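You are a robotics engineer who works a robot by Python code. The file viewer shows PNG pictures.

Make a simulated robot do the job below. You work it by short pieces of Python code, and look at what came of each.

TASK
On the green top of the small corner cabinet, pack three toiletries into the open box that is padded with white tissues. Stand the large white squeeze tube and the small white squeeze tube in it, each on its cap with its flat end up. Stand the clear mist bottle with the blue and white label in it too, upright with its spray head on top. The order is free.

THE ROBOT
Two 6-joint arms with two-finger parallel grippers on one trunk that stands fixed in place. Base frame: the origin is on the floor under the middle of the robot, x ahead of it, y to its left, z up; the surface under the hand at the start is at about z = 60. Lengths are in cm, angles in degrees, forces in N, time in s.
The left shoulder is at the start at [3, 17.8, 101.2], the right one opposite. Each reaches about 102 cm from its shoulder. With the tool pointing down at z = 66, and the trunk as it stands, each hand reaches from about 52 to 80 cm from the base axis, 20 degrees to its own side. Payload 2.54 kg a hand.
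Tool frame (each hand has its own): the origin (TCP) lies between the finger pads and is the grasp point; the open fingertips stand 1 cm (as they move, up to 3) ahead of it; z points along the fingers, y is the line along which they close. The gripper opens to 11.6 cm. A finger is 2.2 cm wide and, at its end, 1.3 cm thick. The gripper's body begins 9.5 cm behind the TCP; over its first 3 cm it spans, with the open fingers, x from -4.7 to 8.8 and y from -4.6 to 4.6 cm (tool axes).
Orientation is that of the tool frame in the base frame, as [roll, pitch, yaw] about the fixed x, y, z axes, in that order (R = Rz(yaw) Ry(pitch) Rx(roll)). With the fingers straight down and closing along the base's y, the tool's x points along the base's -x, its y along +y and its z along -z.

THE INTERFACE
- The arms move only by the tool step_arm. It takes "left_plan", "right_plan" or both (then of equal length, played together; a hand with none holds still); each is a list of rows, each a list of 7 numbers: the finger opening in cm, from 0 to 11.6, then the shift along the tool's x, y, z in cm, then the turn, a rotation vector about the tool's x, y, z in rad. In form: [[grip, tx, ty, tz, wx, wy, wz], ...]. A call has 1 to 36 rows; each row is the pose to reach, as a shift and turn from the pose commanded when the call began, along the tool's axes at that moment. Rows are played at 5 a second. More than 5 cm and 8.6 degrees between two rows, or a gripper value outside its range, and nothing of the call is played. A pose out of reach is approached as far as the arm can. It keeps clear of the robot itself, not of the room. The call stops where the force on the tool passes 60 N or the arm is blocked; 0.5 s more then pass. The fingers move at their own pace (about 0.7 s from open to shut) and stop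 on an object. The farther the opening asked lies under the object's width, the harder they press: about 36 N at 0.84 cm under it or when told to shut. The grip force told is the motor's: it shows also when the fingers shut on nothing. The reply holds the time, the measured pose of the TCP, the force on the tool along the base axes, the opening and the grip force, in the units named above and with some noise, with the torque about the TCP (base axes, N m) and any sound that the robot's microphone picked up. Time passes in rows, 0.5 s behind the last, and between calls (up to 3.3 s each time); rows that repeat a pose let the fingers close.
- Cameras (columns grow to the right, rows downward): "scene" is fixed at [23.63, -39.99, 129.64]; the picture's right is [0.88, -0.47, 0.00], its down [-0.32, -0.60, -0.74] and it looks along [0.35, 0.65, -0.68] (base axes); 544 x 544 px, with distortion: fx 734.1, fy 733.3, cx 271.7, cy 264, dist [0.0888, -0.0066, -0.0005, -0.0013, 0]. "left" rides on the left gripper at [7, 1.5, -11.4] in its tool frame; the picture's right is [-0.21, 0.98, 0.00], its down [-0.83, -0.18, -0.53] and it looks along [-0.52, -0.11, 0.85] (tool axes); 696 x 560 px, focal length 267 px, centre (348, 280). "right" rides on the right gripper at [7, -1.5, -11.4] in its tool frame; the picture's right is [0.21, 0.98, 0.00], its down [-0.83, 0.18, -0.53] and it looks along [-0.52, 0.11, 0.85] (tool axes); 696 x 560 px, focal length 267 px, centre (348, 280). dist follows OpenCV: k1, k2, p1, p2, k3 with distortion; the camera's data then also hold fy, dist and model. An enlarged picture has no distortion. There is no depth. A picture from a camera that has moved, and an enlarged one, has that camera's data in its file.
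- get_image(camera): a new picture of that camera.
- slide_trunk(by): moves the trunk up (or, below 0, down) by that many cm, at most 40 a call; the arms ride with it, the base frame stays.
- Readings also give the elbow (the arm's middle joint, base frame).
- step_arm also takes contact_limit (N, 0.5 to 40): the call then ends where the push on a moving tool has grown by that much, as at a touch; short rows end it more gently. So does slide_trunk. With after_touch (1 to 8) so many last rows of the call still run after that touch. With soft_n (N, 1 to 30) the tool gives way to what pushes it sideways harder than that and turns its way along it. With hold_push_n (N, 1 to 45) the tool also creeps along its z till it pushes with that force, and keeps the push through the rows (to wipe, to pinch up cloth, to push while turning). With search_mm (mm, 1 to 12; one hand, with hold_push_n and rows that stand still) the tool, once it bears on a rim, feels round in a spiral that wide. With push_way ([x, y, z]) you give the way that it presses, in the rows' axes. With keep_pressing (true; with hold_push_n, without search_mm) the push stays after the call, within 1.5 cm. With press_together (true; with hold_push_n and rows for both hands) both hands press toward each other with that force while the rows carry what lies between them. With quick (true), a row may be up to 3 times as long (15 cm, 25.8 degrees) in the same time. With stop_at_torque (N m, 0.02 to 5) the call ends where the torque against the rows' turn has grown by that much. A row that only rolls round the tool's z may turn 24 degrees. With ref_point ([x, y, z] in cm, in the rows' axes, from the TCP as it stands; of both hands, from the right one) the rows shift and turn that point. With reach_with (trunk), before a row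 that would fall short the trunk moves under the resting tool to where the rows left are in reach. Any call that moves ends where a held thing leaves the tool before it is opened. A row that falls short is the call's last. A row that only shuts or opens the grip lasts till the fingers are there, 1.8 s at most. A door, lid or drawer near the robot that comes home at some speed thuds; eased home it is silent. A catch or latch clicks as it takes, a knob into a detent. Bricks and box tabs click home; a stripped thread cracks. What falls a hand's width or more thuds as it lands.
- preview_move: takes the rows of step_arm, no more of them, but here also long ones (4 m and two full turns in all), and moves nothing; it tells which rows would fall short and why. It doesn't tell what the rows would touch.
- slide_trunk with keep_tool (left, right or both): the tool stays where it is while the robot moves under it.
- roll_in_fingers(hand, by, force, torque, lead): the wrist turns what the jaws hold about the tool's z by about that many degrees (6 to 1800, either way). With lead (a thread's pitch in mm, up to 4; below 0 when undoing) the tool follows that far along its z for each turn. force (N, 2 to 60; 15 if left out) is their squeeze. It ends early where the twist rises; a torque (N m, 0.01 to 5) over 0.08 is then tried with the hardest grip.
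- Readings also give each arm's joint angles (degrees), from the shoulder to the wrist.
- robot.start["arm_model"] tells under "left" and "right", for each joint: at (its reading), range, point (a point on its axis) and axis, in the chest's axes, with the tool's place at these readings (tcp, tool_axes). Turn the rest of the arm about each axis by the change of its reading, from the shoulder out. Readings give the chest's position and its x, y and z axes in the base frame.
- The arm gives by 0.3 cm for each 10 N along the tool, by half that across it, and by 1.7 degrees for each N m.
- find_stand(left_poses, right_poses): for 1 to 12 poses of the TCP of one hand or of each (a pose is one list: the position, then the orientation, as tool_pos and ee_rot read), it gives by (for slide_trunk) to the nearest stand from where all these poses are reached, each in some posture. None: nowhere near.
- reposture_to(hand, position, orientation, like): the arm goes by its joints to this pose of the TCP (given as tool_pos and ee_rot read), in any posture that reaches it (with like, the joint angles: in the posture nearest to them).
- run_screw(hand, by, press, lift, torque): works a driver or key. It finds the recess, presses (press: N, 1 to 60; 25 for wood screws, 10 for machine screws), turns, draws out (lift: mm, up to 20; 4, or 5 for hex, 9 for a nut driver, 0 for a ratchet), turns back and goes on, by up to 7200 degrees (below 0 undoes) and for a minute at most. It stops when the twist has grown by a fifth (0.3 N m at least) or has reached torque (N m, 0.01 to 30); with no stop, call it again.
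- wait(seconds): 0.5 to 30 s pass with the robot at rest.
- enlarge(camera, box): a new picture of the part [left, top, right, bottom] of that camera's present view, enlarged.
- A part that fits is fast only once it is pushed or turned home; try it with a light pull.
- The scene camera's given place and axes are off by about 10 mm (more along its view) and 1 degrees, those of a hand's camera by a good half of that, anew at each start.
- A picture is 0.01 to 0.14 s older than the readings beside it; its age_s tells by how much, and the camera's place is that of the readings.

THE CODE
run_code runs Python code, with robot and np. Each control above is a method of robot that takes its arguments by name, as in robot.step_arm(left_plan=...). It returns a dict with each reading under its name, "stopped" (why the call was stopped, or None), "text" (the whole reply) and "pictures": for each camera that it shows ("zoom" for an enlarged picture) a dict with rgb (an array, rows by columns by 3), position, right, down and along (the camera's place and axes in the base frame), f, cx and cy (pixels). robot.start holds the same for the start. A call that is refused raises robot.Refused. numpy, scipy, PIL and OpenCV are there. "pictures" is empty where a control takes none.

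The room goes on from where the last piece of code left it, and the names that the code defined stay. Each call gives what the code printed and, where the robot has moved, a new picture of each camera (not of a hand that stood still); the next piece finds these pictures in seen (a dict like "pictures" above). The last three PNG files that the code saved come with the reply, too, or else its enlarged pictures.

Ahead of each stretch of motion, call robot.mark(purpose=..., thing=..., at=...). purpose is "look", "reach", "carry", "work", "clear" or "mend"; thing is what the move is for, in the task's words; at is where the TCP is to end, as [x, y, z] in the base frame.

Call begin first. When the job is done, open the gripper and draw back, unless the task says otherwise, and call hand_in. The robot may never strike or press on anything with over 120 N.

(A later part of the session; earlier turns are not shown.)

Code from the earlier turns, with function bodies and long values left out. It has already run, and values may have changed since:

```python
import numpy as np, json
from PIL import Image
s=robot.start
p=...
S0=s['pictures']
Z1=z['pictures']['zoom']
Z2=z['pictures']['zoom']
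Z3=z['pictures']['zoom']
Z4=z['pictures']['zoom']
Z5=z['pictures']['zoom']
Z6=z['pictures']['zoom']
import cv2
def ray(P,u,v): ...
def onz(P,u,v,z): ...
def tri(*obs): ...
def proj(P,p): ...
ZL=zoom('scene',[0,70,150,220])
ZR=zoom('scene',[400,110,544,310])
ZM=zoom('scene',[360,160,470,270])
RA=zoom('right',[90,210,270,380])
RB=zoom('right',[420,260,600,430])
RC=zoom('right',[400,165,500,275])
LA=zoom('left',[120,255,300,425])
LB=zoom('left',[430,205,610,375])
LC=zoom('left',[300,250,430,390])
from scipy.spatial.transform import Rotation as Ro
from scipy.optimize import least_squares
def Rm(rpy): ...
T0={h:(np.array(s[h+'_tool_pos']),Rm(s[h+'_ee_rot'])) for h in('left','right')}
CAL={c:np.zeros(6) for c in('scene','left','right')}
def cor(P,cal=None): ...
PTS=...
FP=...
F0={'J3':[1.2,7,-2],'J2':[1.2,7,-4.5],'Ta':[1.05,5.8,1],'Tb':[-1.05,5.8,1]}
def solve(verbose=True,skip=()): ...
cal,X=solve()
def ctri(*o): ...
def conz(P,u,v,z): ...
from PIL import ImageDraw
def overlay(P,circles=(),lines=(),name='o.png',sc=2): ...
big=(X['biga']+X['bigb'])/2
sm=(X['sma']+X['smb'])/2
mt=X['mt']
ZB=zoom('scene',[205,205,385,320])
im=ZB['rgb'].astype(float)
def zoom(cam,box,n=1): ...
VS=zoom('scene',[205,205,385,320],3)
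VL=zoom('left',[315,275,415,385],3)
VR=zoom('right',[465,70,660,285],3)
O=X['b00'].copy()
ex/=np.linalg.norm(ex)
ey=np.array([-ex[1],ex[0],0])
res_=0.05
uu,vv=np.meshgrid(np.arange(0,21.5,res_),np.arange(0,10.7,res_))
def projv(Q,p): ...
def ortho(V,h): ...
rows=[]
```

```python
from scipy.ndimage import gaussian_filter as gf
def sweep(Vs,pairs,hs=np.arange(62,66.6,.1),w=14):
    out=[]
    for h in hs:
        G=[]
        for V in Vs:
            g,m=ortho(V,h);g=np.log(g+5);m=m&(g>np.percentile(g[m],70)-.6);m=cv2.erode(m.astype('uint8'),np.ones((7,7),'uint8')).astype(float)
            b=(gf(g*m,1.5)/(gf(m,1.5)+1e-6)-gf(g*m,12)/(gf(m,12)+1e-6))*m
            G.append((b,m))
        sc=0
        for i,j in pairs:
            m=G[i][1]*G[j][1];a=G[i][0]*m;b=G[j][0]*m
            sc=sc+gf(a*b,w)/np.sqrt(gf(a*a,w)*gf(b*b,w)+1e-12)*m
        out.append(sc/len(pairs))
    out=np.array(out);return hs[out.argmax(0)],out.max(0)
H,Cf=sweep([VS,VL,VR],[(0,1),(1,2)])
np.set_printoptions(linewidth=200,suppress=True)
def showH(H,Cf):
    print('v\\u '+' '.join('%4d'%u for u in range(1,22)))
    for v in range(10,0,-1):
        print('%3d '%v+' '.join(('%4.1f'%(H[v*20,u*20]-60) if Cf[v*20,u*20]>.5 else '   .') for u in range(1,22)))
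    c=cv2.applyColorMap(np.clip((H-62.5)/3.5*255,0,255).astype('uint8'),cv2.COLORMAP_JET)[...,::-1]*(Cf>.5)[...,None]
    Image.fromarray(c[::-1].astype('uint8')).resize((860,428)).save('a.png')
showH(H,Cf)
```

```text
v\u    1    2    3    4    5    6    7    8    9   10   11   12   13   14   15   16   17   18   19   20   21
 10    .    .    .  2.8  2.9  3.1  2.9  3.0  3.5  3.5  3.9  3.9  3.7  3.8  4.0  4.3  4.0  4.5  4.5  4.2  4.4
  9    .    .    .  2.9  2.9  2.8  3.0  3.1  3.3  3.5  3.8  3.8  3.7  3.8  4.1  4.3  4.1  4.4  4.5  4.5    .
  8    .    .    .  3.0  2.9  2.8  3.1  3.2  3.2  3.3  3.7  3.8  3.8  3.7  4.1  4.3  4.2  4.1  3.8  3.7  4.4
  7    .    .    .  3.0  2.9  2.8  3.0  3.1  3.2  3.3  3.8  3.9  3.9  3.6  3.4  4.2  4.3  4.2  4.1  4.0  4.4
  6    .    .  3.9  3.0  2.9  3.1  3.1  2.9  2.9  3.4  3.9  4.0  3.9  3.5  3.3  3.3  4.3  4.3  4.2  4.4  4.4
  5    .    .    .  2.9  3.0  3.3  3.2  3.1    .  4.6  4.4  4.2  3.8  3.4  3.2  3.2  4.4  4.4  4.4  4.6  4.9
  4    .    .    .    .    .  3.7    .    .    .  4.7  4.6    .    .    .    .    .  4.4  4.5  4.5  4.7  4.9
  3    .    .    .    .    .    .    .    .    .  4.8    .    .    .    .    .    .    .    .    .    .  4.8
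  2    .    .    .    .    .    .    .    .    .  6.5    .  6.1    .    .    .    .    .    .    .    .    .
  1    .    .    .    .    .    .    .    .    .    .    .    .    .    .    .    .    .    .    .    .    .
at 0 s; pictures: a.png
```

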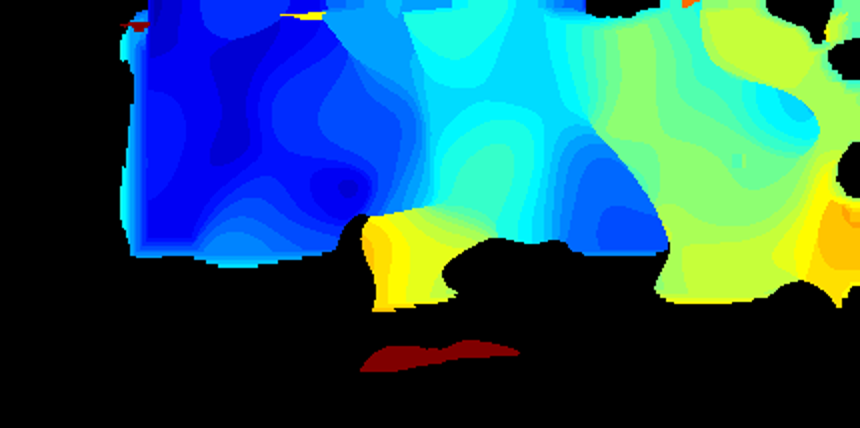

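```python
from scipy.spatial.transform import Slerp
from scipy.interpolate import PchipInterpolator
last=dict(s)
def pose(h): return np.array(last[h+'_tool_pos'],float),Rm(last[h+'_ee_rot'])
GR={'left':11.6,'right':11.6}
def Rd(yaw): return Rm([180,0,180+yaw])
def plan(h,way,R=None,grip=None,n=None,vmax=3.8,rot=(0,1),gr=(0,1),smooth=1.5):
    p0,R0=pose(h);W=np.array([p0]+[np.array(w,float) for w in way])
    d=np.r_[0,np.cumsum(np.linalg.norm(np.diff(W,axis=0),axis=1)+1e-6)]
    ss=np.linspace(0,d[-1],400);P=np.array([np.interp(ss,d,W[:,k]) for k in range(3)]).T
    if len(way)>1:
        E=np.vstack([2*P[0]-P[:0:-1],P,2*P[-1]-P[-2::-1]]);P=gf(E,(smooth/(ss[1]),0))[399:799]
    R=R0 if R is None else R
    rv=Ro.from_matrix(R0.T@R).as_rotvec()
    if n is None: n=max(3,int(np.ceil(d[-1]*1.5/vmax)))
    g0=GR[h];g1=g0 if grip is None else grip
    rows=[]
    for i in range(1,n+1):
        t=i/n;e=t*t*(3-2*t)
        p=np.array([np.interp(e*d[-1],ss,P[:,k]) for k in range(3)])
        a=np.clip((t-rot[0])/(rot[1]-rot[0]),0,1);a=a*a*(3-2*a)
        b=np.clip((t-gr[0])/(gr[1]-gr[0]),0,1)
        rows.append([float(g0+(g1-g0)*b)]+list(map(float,R0.T@(p-p0)))+list(map(float,rv*a)))
    return rows
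def go(left=None,right=None,**kw):
    global last
    a={}
    if left is not None:a['left_plan']=left
    if right is not None:a['right_plan']=right
    r=robot.step_arm(**a,**kw);last={**last,**r}
    for h,pl in(('left',left),('right',right)):
        if pl is not None:
            GR[h]=pl[-1][0]
            print(h,'t',r['time_s'],r[h+'_tool_pos'],r[h+'_ee_rot'],'F',r[h+'_wrist_force'],'T',r[h+'_wrist_torque'],'w',r[h+'_width'],'g',r[h+'_grasp_force'],'stop',r['stopped'])
    ex_=[l for l in r['text'].split('\n') if not l.startswith(('left_','right_','time_s','chest','trunk'))]
    if ex_: print(ex_)
    for c,P in r['pictures'].items(): P['cam']=c
    return r
print(robot.preview_move(left_plan=plan('left',[[52,19.4,84],[74.5,18.75,80],[74.5,18.75,68.3]],Rd(0),7))['text'])
print(robot.preview_move(right_plan=plan('right',[[53,-6.85,80],[53,-6.85,71],[53,-6.85,85],[50,19,85],[50,19,74]],Rd(-11.7),5,smooth=.1))['text'])
print(robot.preview_move(right_plan=plan('right',[[60.6,4.9,80],[60.6,4.9,69]],Rd(57.5),5,smooth=.1))['text'])
print('spray top',ctri((Z2,378,27),(Z5,332,520)))
```

```text
every row is in reach
every row is in reach
every row is in reach
spray top (array([66.49, -2.75, 77.66]), [0.03, 0.03])
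at 0 s; pictures: scene
```

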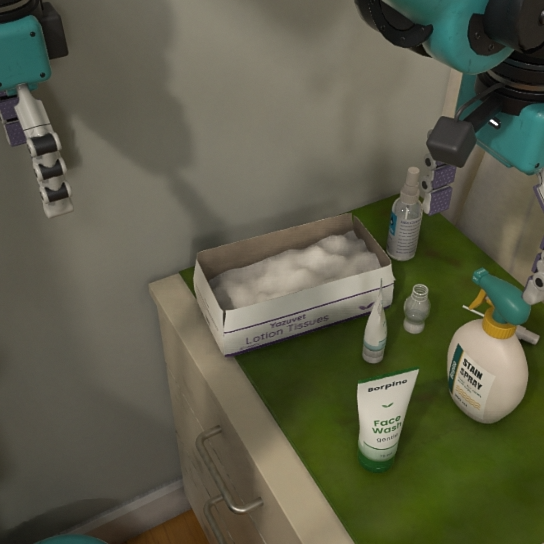

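```python
robot.mark(purpose='reach',thing='clear mist bottle',at=[74.5,18.75,68.3])
r=go(left=plan('left',[[53,19.45,83.5]],Rd(0),8.5))
VL2=zoom('left',[270,100,480,350],3)
```

```text
left t 3.2 [52.95, 19.46, 83.53] [-179.9, -0.1, 180.0] F [0.6, 0.0, 0.0] T [-0.03, 0.01, -0.02] w 8.46 g 0.1 stop None
["left joints allow a turn about the tool's z of: [170.0, -170.0]"]
at 3 s; pictures: scene, left, 032_zoom.png, 033_zoom.png, 034_zoom.png
```

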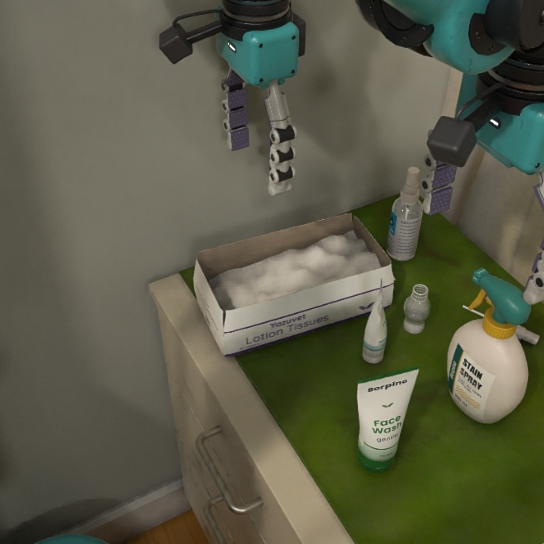

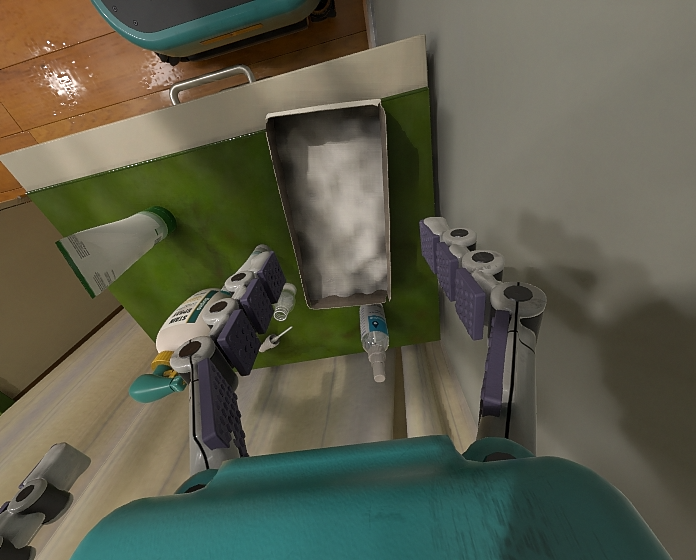

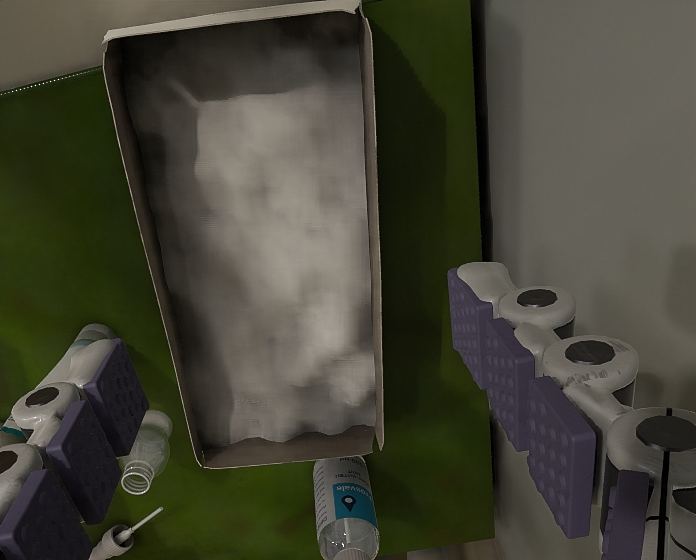

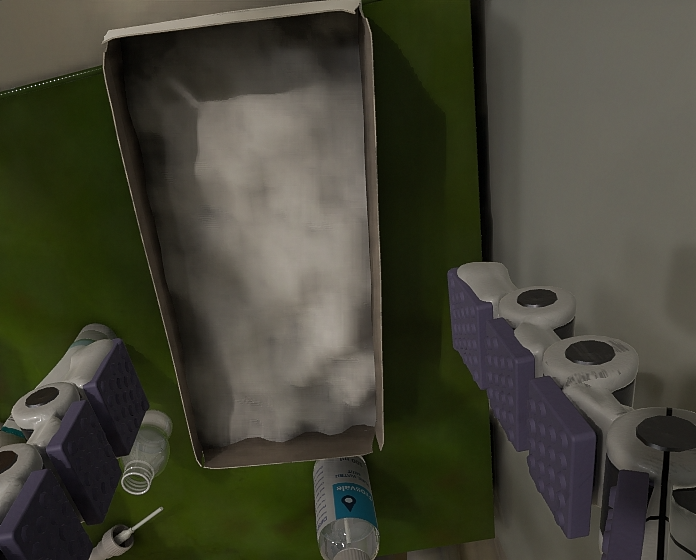

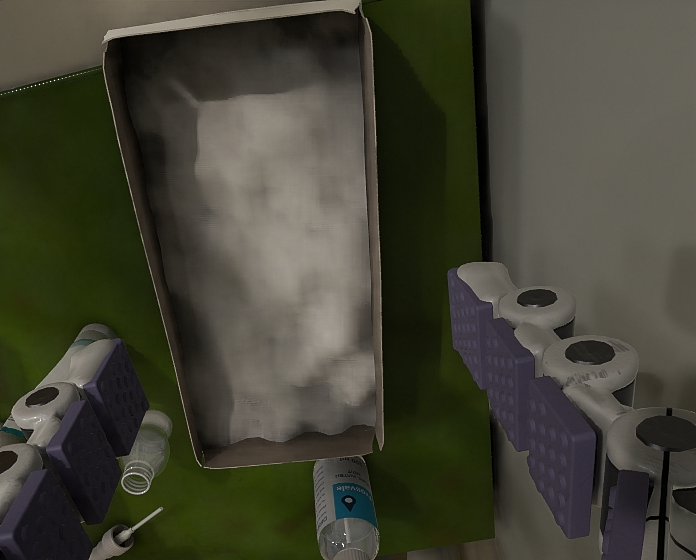

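```python
L1=r['pictures']['left']
VS2=zoom('scene',[205,205,385,320],3);VR2=zoom('right',[465,70,660,285],3)
VM=zoom('left',[335,295,415,395]);SF=zoom('scene',[205,90,315,200])
print('mist',ctri((L1,379.5,378.5),(ZM,266,50),(Z3,504,489)))
for n in('b00','b01','b10','b11'):print(n,proj(cor(VL2),X[n]).round(1))
H,Cf=sweep([VS2,VL,VR2,VL2],[(0,3),(2,3),(1,3)],w=10);showH(H,Cf);A=Image.open('a.png').copy()
H2,Cf2=sweep([VL,VL2],[(0,1)],w=10);showH(H2,Cf2);B=Image.open('a.png').copy()
Image.fromarray(np.vstack([np.array(A),np.array(B)])).save('a.png')
overlay(VM,[(mt[0],mt[1],60,2),(mt[0],mt[1],68,2),(mt[0],mt[1],74,.7),(mt[0],mt[1],70.6,1.2)],name='b.png',sc=1)
p,R=pose('left')
overlay(SF,lines=[[p+R@[1.1,4.23,z],p+R@[-1.1,4.23,z]] for z in(0,1,2,3)],name='c.png',sc=1)
```

```text
Traceback (most recent call last):
  File "code13", line 2, in <module>
    L1=r['pictures']['left']
       ~~~~~~~~~~~~~^^^^^^^^
KeyError: 'left'
at 3 s; pictures: none, as the robot has not moved
```

```python
print(r['pictures'].keys(),seen.keys())
L1=seen['left'];L1['cam']='left'
VS2=zoom('scene',[205,205,385,320],3);VR2=zoom('right',[465,70,660,285],3)
VM=zoom('left',[335,295,415,395]);SF=zoom('scene',[205,90,315,200])
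print('mist',ctri((L1,379.5,378.5),(ZM,266,50),(Z3,504,489)))
for n in('b00','b01','b10','b11'):print(n,proj(cor(VL2),X[n]).round(1))
H,Cf=sweep([VS2,VL,VR2,VL2],[(0,3),(2,3),(1,3)],w=10);showH(H,Cf);A=Image.open('a.png').copy()
H2,Cf2=sweep([VL,VL2],[(0,1)],w=10);showH(H2,Cf2);B=Image.open('a.png').copy()
Image.fromarray(np.vstack([np.array(A),np.array(B)])).save('a.png')
overlay(VM,[(mt[0],mt[1],60,2),(mt[0],mt[1],68,2),(mt[0],mt[1],74,.7),(mt[0],mt[1],70.6,1.2)],name='b.png',sc=1)
p,R=pose('left')
overlay(SF,lines=[[p+R@[1.1,4.23,z],p+R@[-1.1,4.23,z]] for z in(0,1,2,3)],name='c.png',sc=1)
```

```text
dict_keys([]) dict_keys(['scene', 'right', 'left'])
mist (array([74.42, 18.61, 73.96]), [0.08, 0.1, 0.03])
b00 [103.5  50.2]
b01 [369.7  17.5]
b10 [201.3 467.3]
b11 [382.  451.3]
v\u    1    2    3    4    5    6    7    8    9   10   11   12   13   14   15   16   17   18   19   20   21
 10    .    .  3.2  3.4  2.9  2.8  2.8  2.9  3.5  3.8  3.6  4.0  3.8  3.8  4.0  4.2  4.0  4.5  4.6  4.3  4.4
  9    .    .  3.1  3.0  2.8  2.8  2.9  3.0  3.4  3.6  3.8  3.8  3.7  3.7  4.2  4.4  4.2  4.3  4.6  4.5  3.9
  8    .    .    .  3.0  2.9  2.8  3.1  3.2  3.3  3.3  3.7  3.7  3.7  3.7  4.3  4.3  4.2  4.1  3.9  3.6  4.4
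  7    .    .    .  3.1  2.9  2.9  3.0  3.1  3.2  3.2  3.8  4.0  3.9  3.6  3.4  4.2  4.3  4.3  4.2  3.7  4.5
  6    .    .    .  2.8  2.8  3.1  2.9  2.8  2.9  3.3  3.9  4.0  3.9  3.4  3.3  3.8  4.5  4.3  4.3  4.8    .
  5    .    .    .  2.9  3.0  3.2  3.0  2.9  3.2  3.5  4.5  4.3  3.8  3.5  3.3  3.2  4.7  4.4  4.4  4.8  5.2
  4    .    .    .    .  3.7  3.7  3.4  3.4    .  5.0  4.6  3.6  3.5  3.8  3.7  3.7  4.5  4.6  4.6  4.7  5.2
  3    .    .    .    .    .    .    .    .    .  4.9  4.8  3.7  3.7    .    .    .  4.8  4.8    .  3.9    .
  2    .    .    .    .    .    .    .  5.2    .    .  6.1  6.1  5.9  6.4  6.5  5.4  5.2    .    .    .    .
  1    .    .    .    .    .    .    .    .    .    .    .    .    .    .    .    .    .    .    .    .    .
v\u    1    2    3    4    5    6    7    8    9   10   11   12   13   14   15   16   17   18   19   20   21
 10    .    .  4.2  4.2  3.3  2.5  2.3  3.4  3.5  3.8  4.2  2.0  4.0  5.0  4.4  4.0  4.0  4.0  4.6  4.5  4.4
  9    .    .    .  2.6  2.6  2.5  2.6  2.9  3.4  3.4  3.5  3.3  5.8  5.1  4.5  4.3  4.2  4.7  3.9  4.5  3.9
  8    .    .    .  2.9  2.8  2.8  2.9  2.9  3.0  3.1  3.6  3.5  3.5  3.4  4.5  4.2  4.1  4.0  3.9  3.3  4.8
  7    .    .  3.9  3.0  2.8  2.7  2.9  2.9  3.0  3.0  3.7  3.8  3.6  3.5  3.3  4.3  4.3  4.3  4.2  3.8  3.1
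  6    .    .  3.9  2.9  2.7  2.8  2.7  2.7  2.7  3.1  3.7  3.9  3.8  3.6  3.2  4.5  4.4  4.3  4.3  4.9    .
  5    .    .  4.5  2.7  2.7  3.1  2.9  2.8  3.0  3.2  3.3  3.8  3.6  3.5  3.2  3.1  4.6  4.3  4.3  4.8  5.0
  4    .    .    .  4.4  3.7  3.5  3.3  3.2  3.2  3.5  3.5  3.4  3.4  4.1  3.6  3.2  4.5  4.4  4.3  4.1  4.1
  3    .    .  3.9  3.5  3.5  3.5  3.1  3.0  3.2  3.8  3.5  3.3  3.1  4.3  4.3  4.7  4.4  4.1  4.1  4.1  4.1
  2    .    .    .    .  3.5  3.5  3.1  2.9  3.6  3.5  3.1  2.9  5.0  4.5  4.2  4.1  4.2  3.9  3.8  3.9  4.3
  1    .    .    .    .    .    .    .    .    .    .    .    .  2.4    .    .    .    .    .    .    .  3.6
at 3 s; pictures: a.png, b.png, c.png
```

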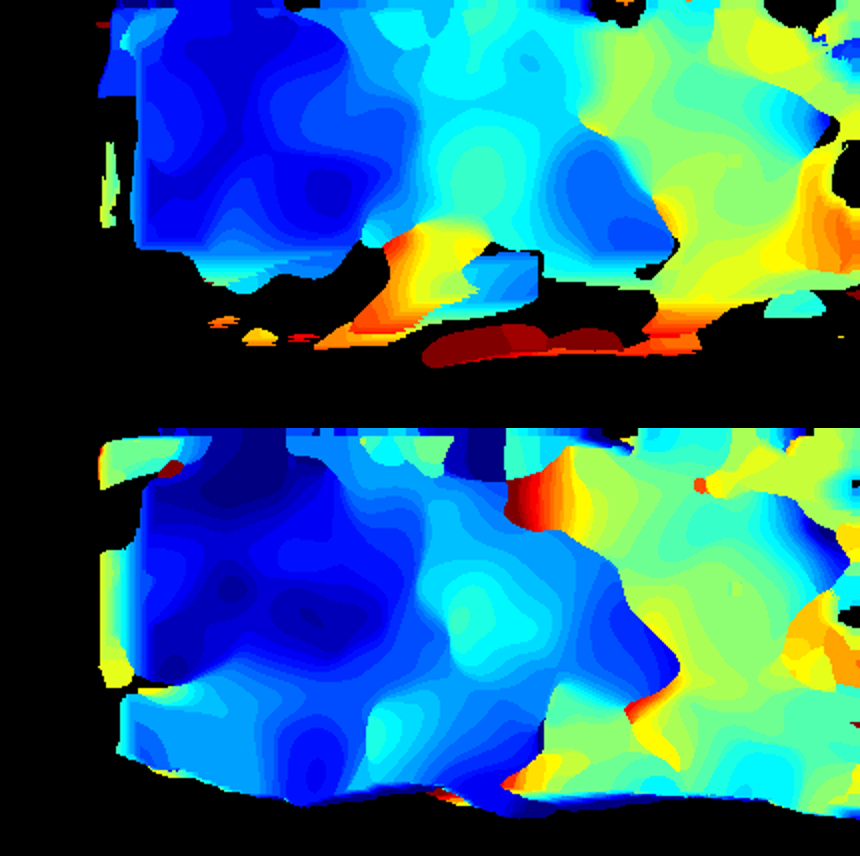

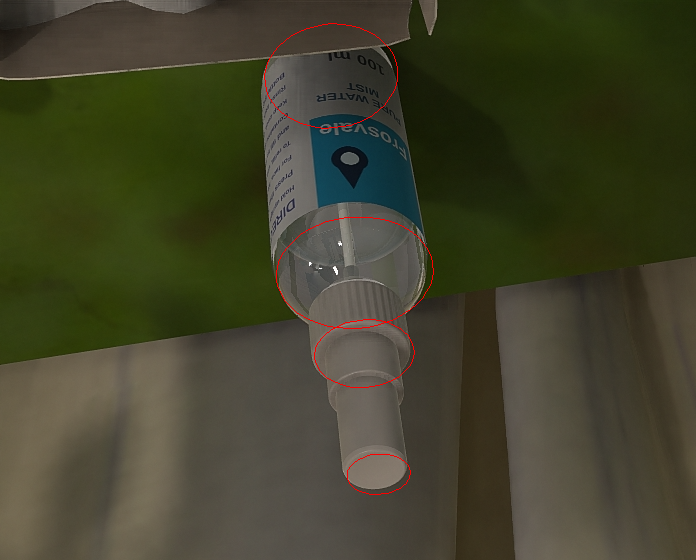

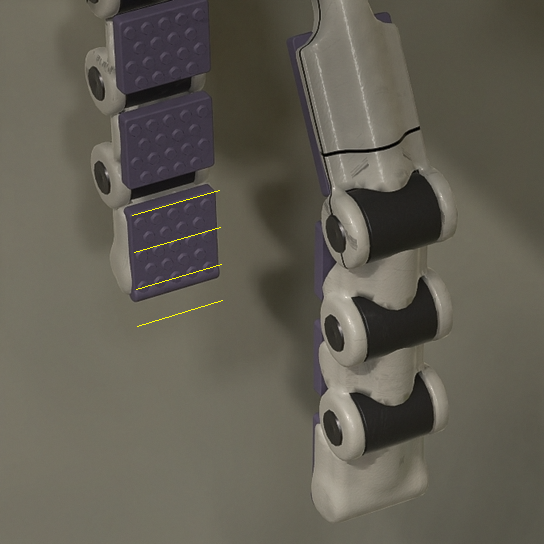

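```python
robot.mark(purpose='reach',thing='clear mist bottle',at=[74.4,18.62,68.3])
r=go(left=plan('left',[[73.5,18.62,79],[74.4,18.62,68.3]],Rd(0),6.5,smooth=3))
SF=zoom('scene',[350,130,480,270])
VL3=zoom('left',[230,0,520,230],1)
```

```text
left t 7.1 [74.48, 18.73, 68.53] [180.0, -0.2, 180.0] F [0.3, 0.0, -0.3] T [-0.02, -0.01, 0.01] w 6.48 g 0.0 stop None
["left joints allow a turn about the tool's z of: [170.0, -170.0]"]
at 7 s; pictures: scene, left, 045_zoom.png, 046_zoom.png
```

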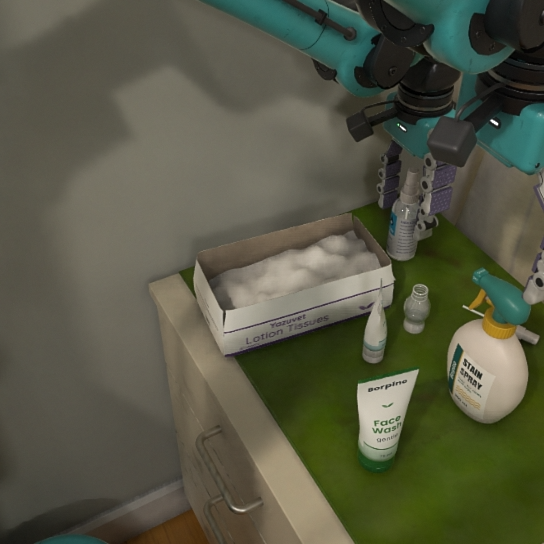

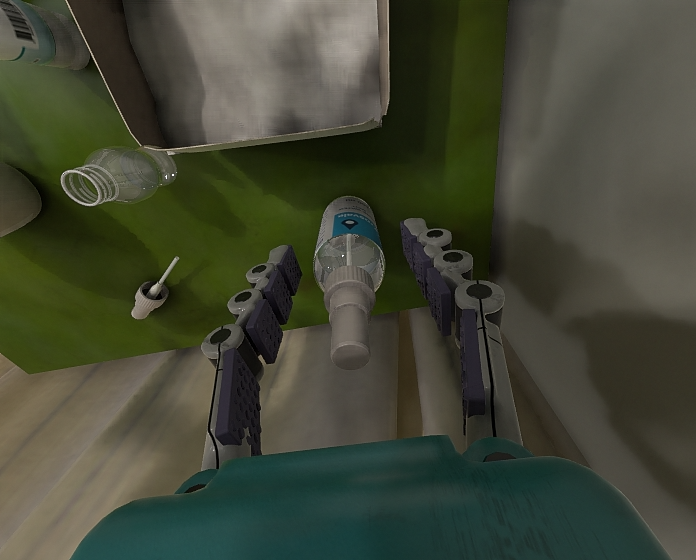

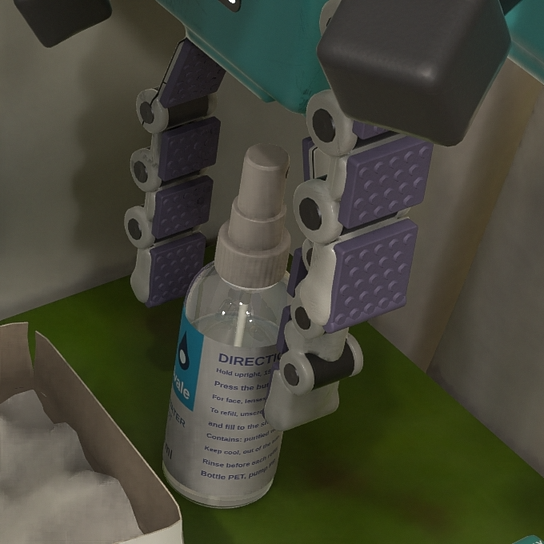

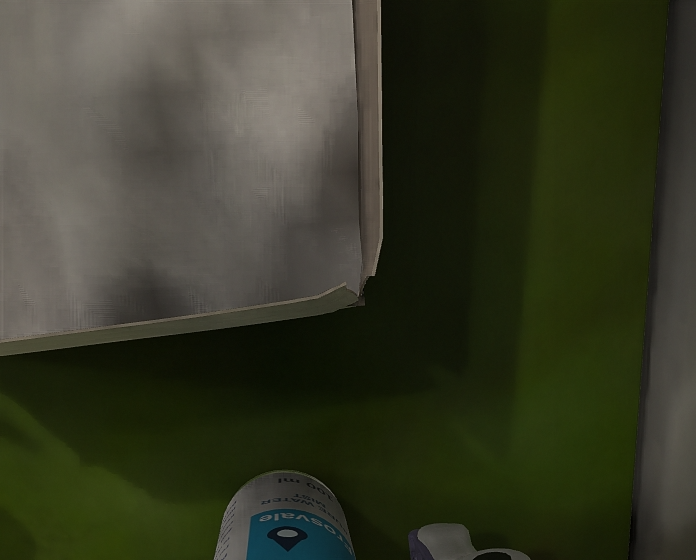

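```python
L2=seen['left'];L2['cam']='left'
print('mist top',conz(L2,350.5,355,74),ctri((L2,350.5,355),(ZM,266,50),(VM,374,469)))
VL3=zoom('left',[120,0,400,170],2)
r=go(left=[[4.6,0,0,0,0,0,0],[3.5,0,0,0,0,0,0],[3.5,0,0,0,0,0,0]])
SF=zoom('scene',[350,130,480,270])
Image.fromarray(SF['rgb']).save('a.png')
```

```text
mist top [74.35 18.78 74.  ] (array([74.48, 18.68, 73.93]), [0.08, 0.08, 0.1])
left t 8.4 [74.31, 18.62, 68.47] [179.9, 0.3, -180.0] F [0.4, -0.9, 2.5] T [-0.09, 0.0, 0.01] w 3.92 g 15.3 stop None
["left joints allow a turn about the tool's z of: [170.0, -170.0]"]
at 8 s; pictures: scene, left, a.png
```

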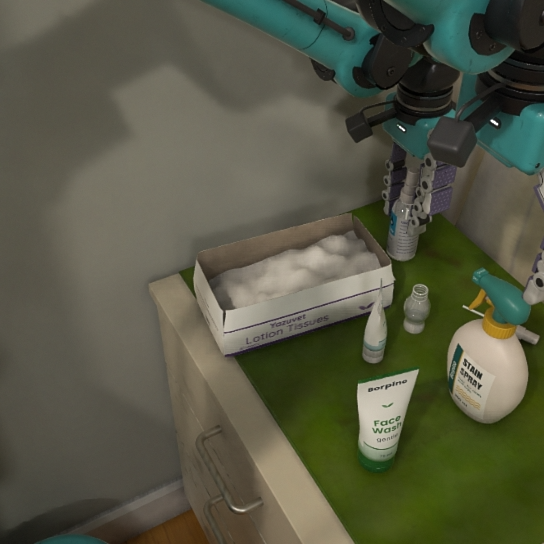

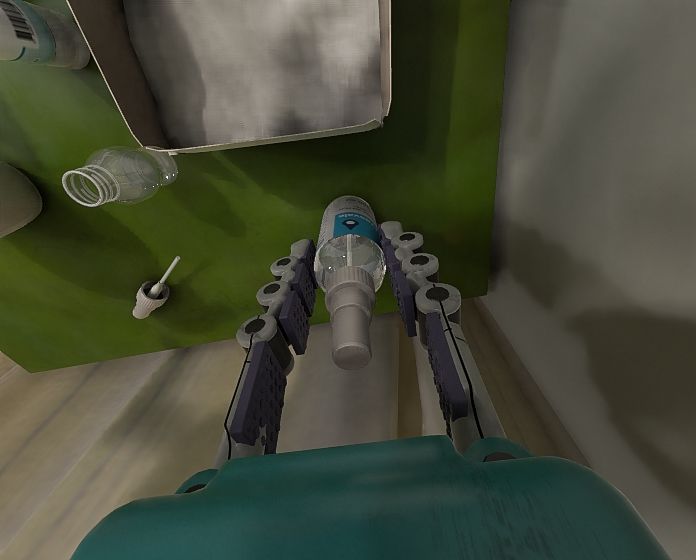

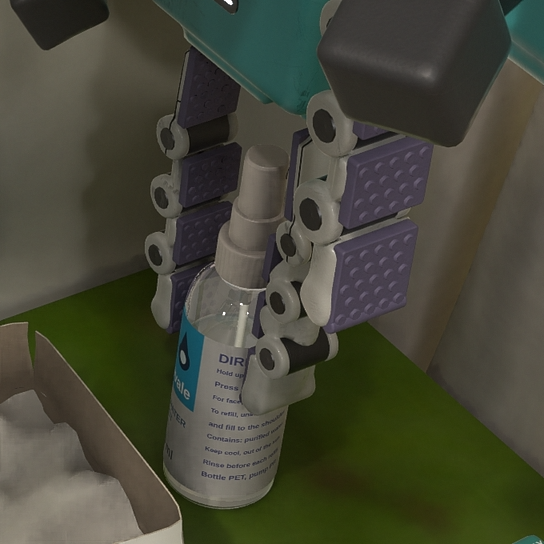

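```python
from scipy import sparse
from scipy.sparse.linalg import spsolve
def bsp(x,n,d):
    t=x/d;i=np.floor(t).astype(int);f=t-i
    w=np.array([(1-f)**3,3*f**3-6*f**2+4,-3*f**3+3*f**2+3*f+1,f**3]).T/6
    return sparse.csr_matrix((w.ravel(),(np.repeat(np.arange(len(x)),4),(i[:,None]+np.arange(4)).ravel())),shape=(len(x),n))
d_=0.9;nu,nv=int(21.5/d_)+4,int(10.7/d_)+4
Bm=sparse.kron(bsp(vv[:,0],nv,d_),bsp(uu[0],nu,d_)).tocsr()
def D2(n):return sparse.diags([1,-2,1],[0,1,2],shape=(n-2,n))
def D1(n):return sparse.diags([-1,1],[0,1],shape=(n-1,n))
Lr=sparse.vstack([sparse.kron(sparse.eye(nv),D2(nu)),sparse.kron(D2(nv),sparse.eye(nu)),1.4*sparse.kron(D1(nv),D1(nu))]).tocsr()
def feat(V,h,s1,s2,m=None):
    g,m0=ortho(V,h);valid=g>1;g=np.log(g+5)
    if m is None: m=cv2.erode((m0&valid&(vv<10.2)&(uu<21)).astype('uint8'),np.ones((7,7),'uint8')).astype(float)
    return (gf(g*m,s1)/(gf(m,s1)+1e-6)-gf(g*m,s2)/(gf(m,s2)+1e-6))*m,m
def fit(Vs,pairs,lam=25):
    c=np.tile(np.linspace(62.6,64.6,nu),nv)
    for s1,s2,its in((6,20,6),(3,12,8),(2,7,8)):
        for it in range(its):
            h=(Bm@c).reshape(uu.shape);F=[]
            for V in Vs:
                f,m=feat(V,h,s1,s2);df=(feat(V,h+.05,s1,s2,m)[0]-feat(V,h-.05,s1,s2,m)[0])/.1
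                sd=np.sqrt(gf(f*f,20)/(gf(m,20)+1e-6)+1e-6);F.append((f/sd,df/sd,m))
            a=0;b=0
            for i,j in pairs:
                e=F[i][0]-F[j][0];J=F[i][1]-F[j][1];m=F[i][2]*F[j][2];w=m/(1+gf(e*e*m,6)/.15)**1.5
                a=a+w*J*J;b=b+w*J*e
            A=Bm.T@sparse.diags(a.ravel())@Bm+lam*Lr.T@Lr
            c=c-spsolve(A.tocsc(),Bm.T@b.ravel()+lam*Lr.T@(Lr@c))
    return (Bm@c).reshape(uu.shape),gf(a,8)
Hs,Ws=fit([VS,VL,VR,VL2,VS2,VR2,VL3],[(0,1),(1,2),(1,3),(3,4),(3,5),(3,6),(4,6),(5,6),(0,2)],lam=6)
showH(Hs,Ws)
```

```text
v\u    1    2    3    4    5    6    7    8    9   10   11   12   13   14   15   16   17   18   19   20   21
 10  2.1  2.7  3.1  3.0  2.8  2.8  2.8  2.9  3.4  3.8  4.0  4.0  3.8  3.7  4.2  4.3  4.1  4.2  4.7  4.5  3.6
  9  2.6  2.9  3.1  2.8  2.6  2.6  2.7  2.9  3.4  3.7  3.9  3.9  3.7  4.0  4.6  4.6  4.0  3.8  4.4  4.4  3.9
  8  3.0  2.8  2.9  3.0  2.9  2.8  3.0  3.2  3.3  3.4  3.7  3.6  3.5  3.8  4.3  4.5  4.0  3.9  3.8  3.8  4.0
  7    .  2.5  2.8  3.1  2.9  2.7  2.9  3.1  3.1  3.2  3.7  3.9  3.8  3.5  3.6  4.1  4.4  4.3  3.9  3.9  4.3
  6    .  2.5  2.8  3.0  2.8  2.9  2.8  2.8  2.7  3.1  3.8  4.2  3.9  3.4  3.1  3.5  4.0  4.3  4.2  4.5  4.7
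  5  3.0  2.8  2.9  2.8  2.9  3.3  3.1  2.9  3.3  4.0  4.5  4.3  3.7  3.4  3.2  3.3  3.8  4.3  4.4  4.7  4.8
  4  3.2  2.9  2.8  2.6  3.0  3.6  3.4  3.5  4.4  4.9  4.9  4.1  3.5  3.6  3.7  3.8  4.2  4.6  4.4  4.4  4.4
  3    .    .    .    .  3.2  3.6  3.4  3.7  4.4  4.7  4.3  3.5  3.3  3.9  4.4  4.5  4.6  4.5  3.9  3.7  3.8
  2    .    .    .    .  3.2  3.4    .    .  3.7  3.7  3.4  3.1    .    .  4.3  4.4  4.3  3.9  3.4  3.3  3.7
  1    .    .    .    .    .  3.3    .  3.1  3.0  2.9  3.0    .  3.4  3.7    .  3.8  3.6  3.4  3.3  3.5  4.0
at 8 s; pictures: a.png
```

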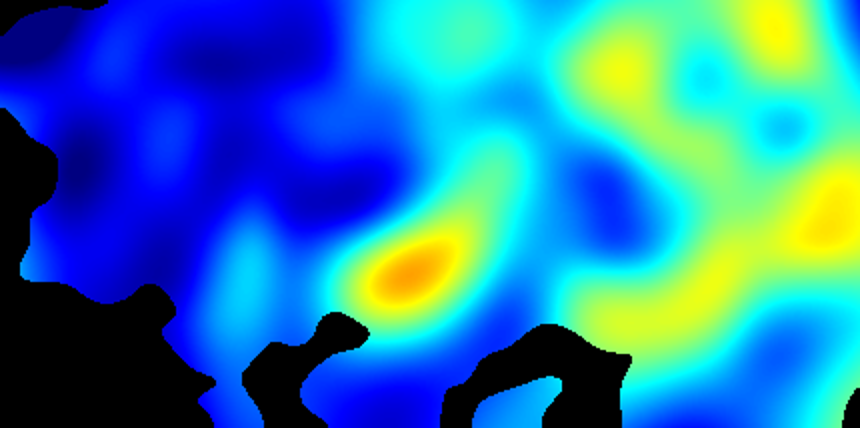

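```python
from scipy.optimize import linprog
def rest(Hs,u,v,rad):
    m=((uu-u)**2+(vv-v)**2<=rad**2)[::4,::4]
    a=uu[::4,::4][m]-u;b=vv[::4,::4][m]-v;h=Hs[::4,::4][m];out=[]
    for ox,oy in((0,0),(.25,0),(-.25,0),(0,.25),(0,-.25)):
        o=linprog([ox*rad,oy*rad,1],A_ub=-np.c_[a,b,np.ones_like(a)],b_ub=-h,bounds=[(None,None)]*3).x;out.append(o)
    return max(np.degrees(np.arctan(np.hypot(o[0],o[1]))) for o in out),out[0]
for rad in(1.85,1.2):
    print('r',rad);print('    '+' '.join('%3d'%u for u in range(3,20)))
    for v in range(9,2,-1): print('%3d '%v+' '.join('%3.0f'%rest(Hs,u,v,rad)[0] for u in range(3,20)))
def bx(u,v): return (O+u*ex+v*ey)[:2]
```

```text
r 1.85
      3   4   5   6   7   8   9  10  11  12  13  14  15  16  17  18  19
  9   9   3   6   4  10  16  20  15  13   9  13  21  29  17   8   8  21
  8   5  10   7  10  12  13  12  13  14  11   8  18  23  24  11   6   8
  7   7  14   6   3   9   8  11  17  26  16  16  16  19  29  22   8   6
  6   8   5  14  11  20  14  22  26  25  20  23  13  12  22  23   5   7
  5   7   9  16  19  18  27  35  40  32  27  18  23  13  22  24   9  10
  4   7  13  17  28  24  34  43  47  42  30  20  26  20  24  17  17  19
  3  16  16  21  24  18  28  36  42  37  28  26  26  30  27  19  33  26
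r 1.2
      3   4   5   6   7   8   9  10  11  12  13  14  15  16  17  18  19
  9   8   9  10   4  13  22  23  18  15  17  17  29  27  28  18  16  27
  8  12  12  17  20  18  11  12  16  15  13   8  25  33  21  23   8  21
  7  12  14  12   2  14  18  16  15  20  19  18  26  26  36  17  21  19
  6  18  11   5  16  19   9  18  29  33  23  26  19  14  29  27   8  17
  5   9   4  20  26  24  31  43  48  39  35  23  26  16  26  27  16  15
  4   7   9  25  31  18  34  47  41  36  37  25  21  30  33  29  21  28
  3   3  15  27  16  12  31  40  46  44  36  23  33  30  25   9  37  35
at 8 s; pictures: none, as the robot has not moved
```

```python
q=bx(18.15,6.2);print(q,rest(Hs,18.15,6.2,1.85))
q=q-[.1,.05]
robot.mark(purpose='carry',thing='clear mist bottle',at=[q[0],q[1],72.9])
r=go(left=plan('left',[[74.3,18.6,79],[q[0],q[1],79],[q[0],q[1],73.9]],Rd(0),smooth=1.8,vmax=3.2))
SF=zoom('scene',[270,120,430,300])
```

```text
[64.0564613  17.62828712] (np.float64(15.44717082807058), array([ 0.03021714, -0.04921945, 64.4631719 ]))
left t 10.4 [69.09, 18.04, 79.09] [179.8, 0.5, 179.9] F [0.2, 1.0, -0.3] T [0.0, 0.0, -0.01] w 3.48 g 0.2 stop stopped in row 8 (left hand): the held thing left the tool; the commanded pose is now the measured one
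["left joints allow a turn about the tool's z of: [170.0, -170.0]", 'stopped in row 8 (left hand): the held thing left the tool; the commanded pose is now the measured one']
at 10 s; pictures: scene, left, 054_zoom.png
```

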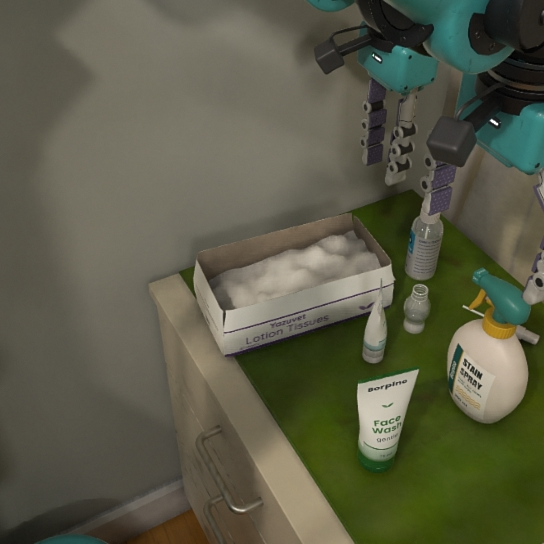

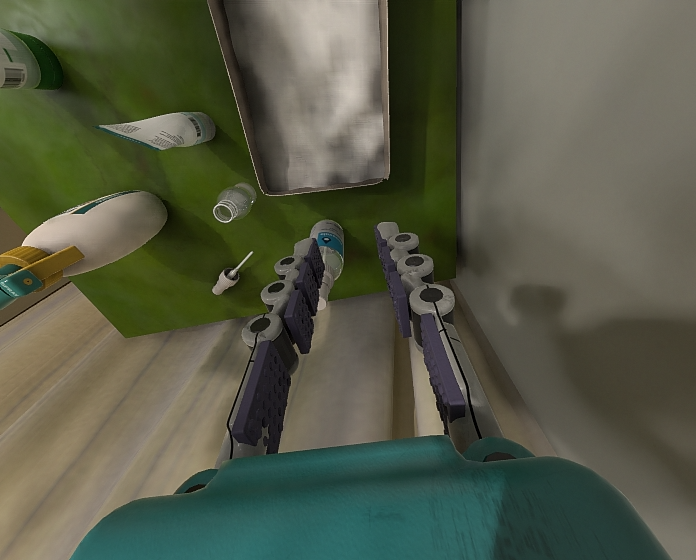

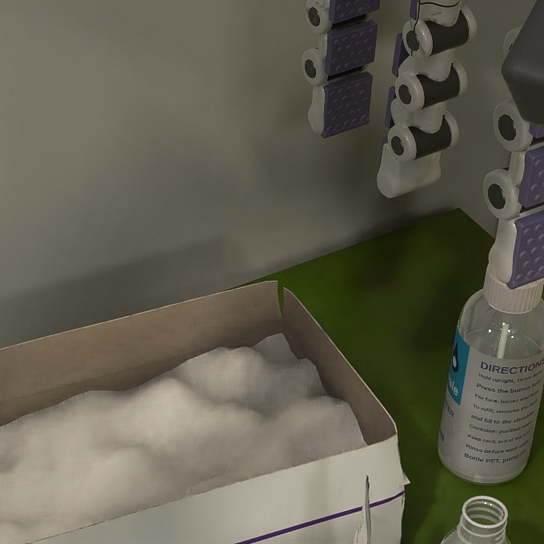

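```python
print(r['text'])
L3=seen['left'];L3['cam']='left'
A1=zoom('scene',[380,180,490,290]);A2=zoom('left',[230,200,470,400]);A3=zoom('right',[420,230,660,420])
print(conz(L3,322,305,74))
```

```text
time_s: 10.4
left_tool_pos: [69.09, 18.04, 79.09]
left_ee_rot: [179.8, 0.5, 179.9]
left_wrist_force: [0.2, 1.0, -0.3]
left_wrist_torque: [0.0, 0.0, -0.01]
left_width: 3.48
left_grasp_force: 0.2
left_joint angles: [0.0, 53.7, 0.0, 123.8, -0.2, 89.4, 0.0]
left_elbow: [31.74, 17.93, 122.06]
right_tool_pos: [60.64, -7.39, 87.75]
right_ee_rot: [-179.9, -0.1, 180.0]
right_wrist_force: [0.2, 0.1, -0.1]
right_wrist_torque: [0.0, 0.01, 0.0]
right_width: 11.58
right_grasp_force: 0.0
right_joint angles: [-10.3, 35.6, 0.0, 122.2, 0.0, 89.9, 10.3]
right_elbow: [23.48, -14.15, 129.74]
left joints allow a turn about the tool's z of: [170.0, -170.0]
trunk travel left (down, up): [-6.0, 48.0]
chest position: [0.28, 0.1, 101.16]
chest axes: [[1.0, 0.0, -0.0038], [0.0, 1.0, -0.0003], [0.0038, 0.0003, 1.0]]
stopped in row 8 (left hand): the held thing left the tool; the commanded pose is now the measured one
[74.67 14.63 74.  ]
at 10 s; pictures: 056_zoom.png, 057_zoom.png, 058_zoom.png
```

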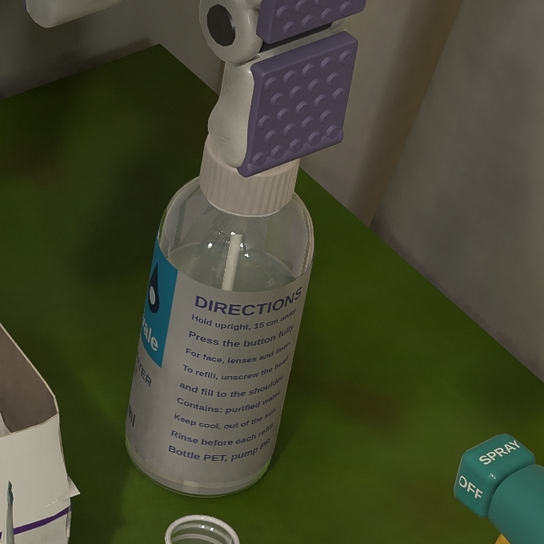

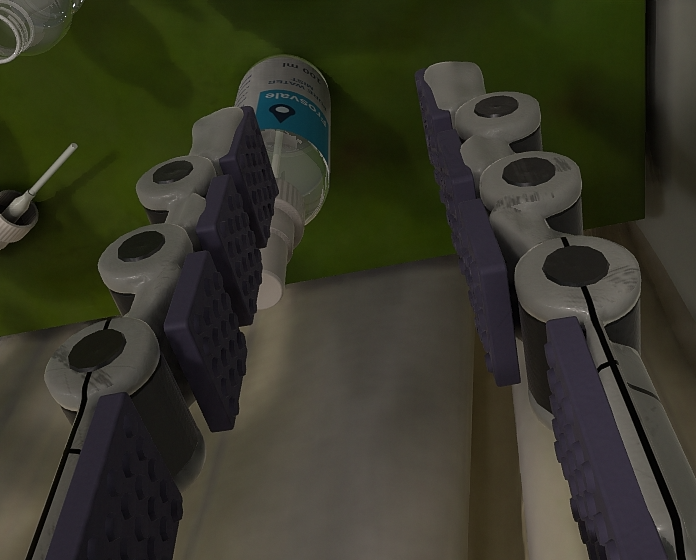

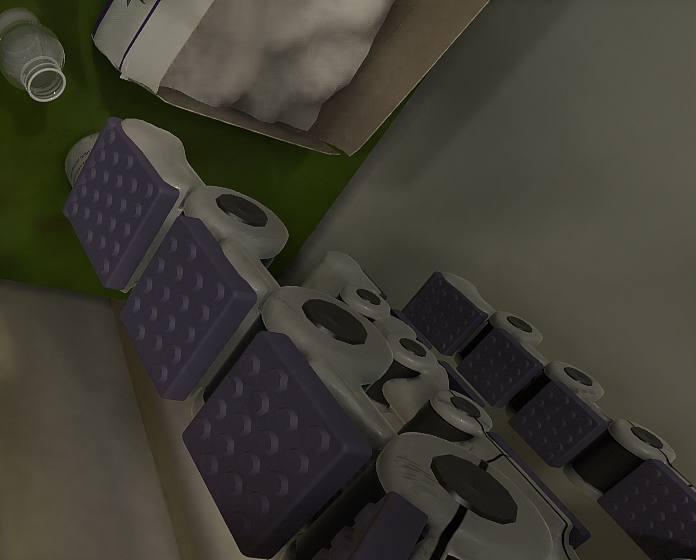

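```python
print(ctri((A2,267,293),(L3,322,305)) if 0 else conz(A2,265,292,74))
m2=[74.55,14.62]
C=[(m2[0],m2[1],60.15,2),(m2[0],m2[1],67.8,2.02),(m2[0],m2[1],74,.7),(m2[0],m2[1],69.4,1.2)]
overlay(A1,C,name='a.png',sc=2);overlay(A2,C,name='b.png',sc=1)
```

```text
[74.57 14.52 74.  ]
at 10 s; pictures: a.png, b.png
```

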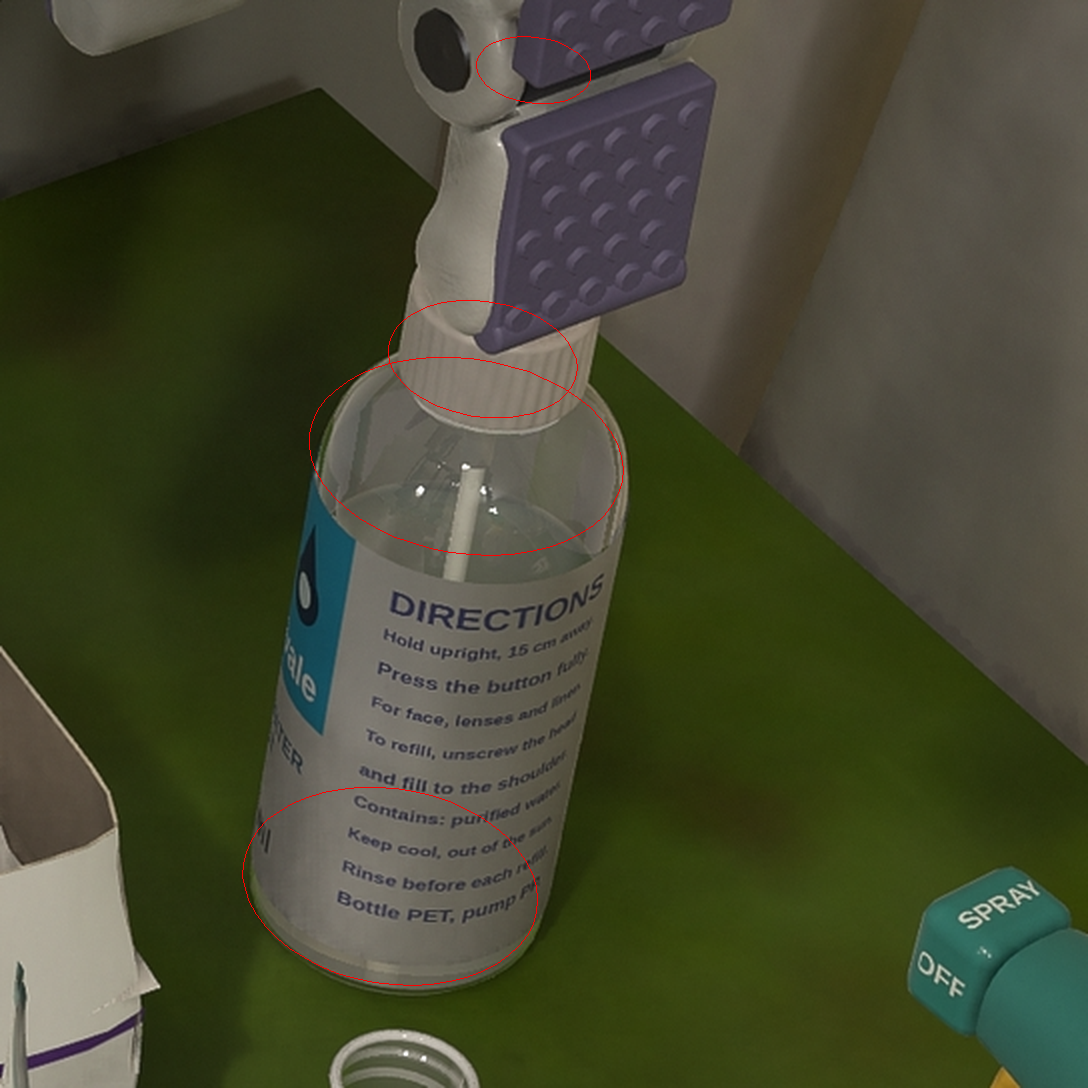

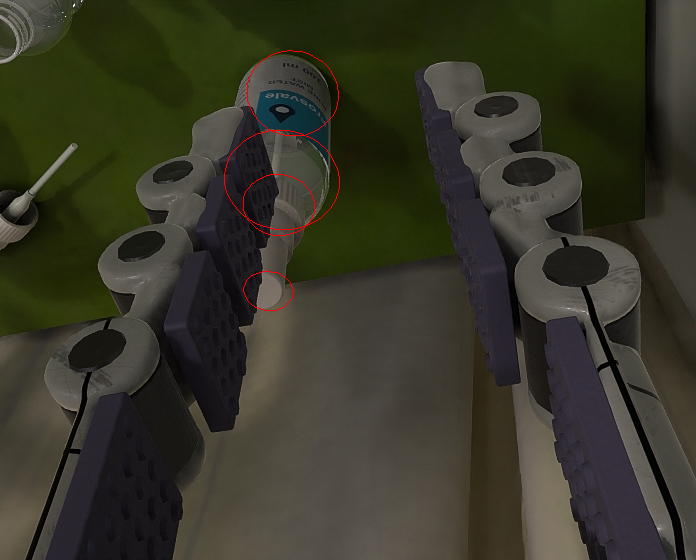

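```python
robot.mark(purpose='mend',thing='clear mist bottle',at=[74.55,14.35,66.2])
pl=plan('left',[[74.55,14.35,78.8],[74.55,14.35,66.2]],Rd(0),6.5,smooth=1.3,gr=(0,.3),vmax=2.8)
print(robot.preview_move(left_plan=pl)['text'])
r=go(left=pl)
A1=zoom('scene',[370,160,500,290]);A2=zoom('left',[230,190,470,400])
```

```text
every row is in reach
left t 13.1 [74.6, 14.22, 66.21] [179.9, 0.0, -180.0] F [-0.9, -0.4, -0.2] T [-0.01, -0.03, 0.0] w 6.53 g 0.1 stop None
["left joints allow a turn about the tool's z of: [170.0, -170.0]"]
at 13 s; pictures: scene, left, 061_zoom.png, 062_zoom.png
```

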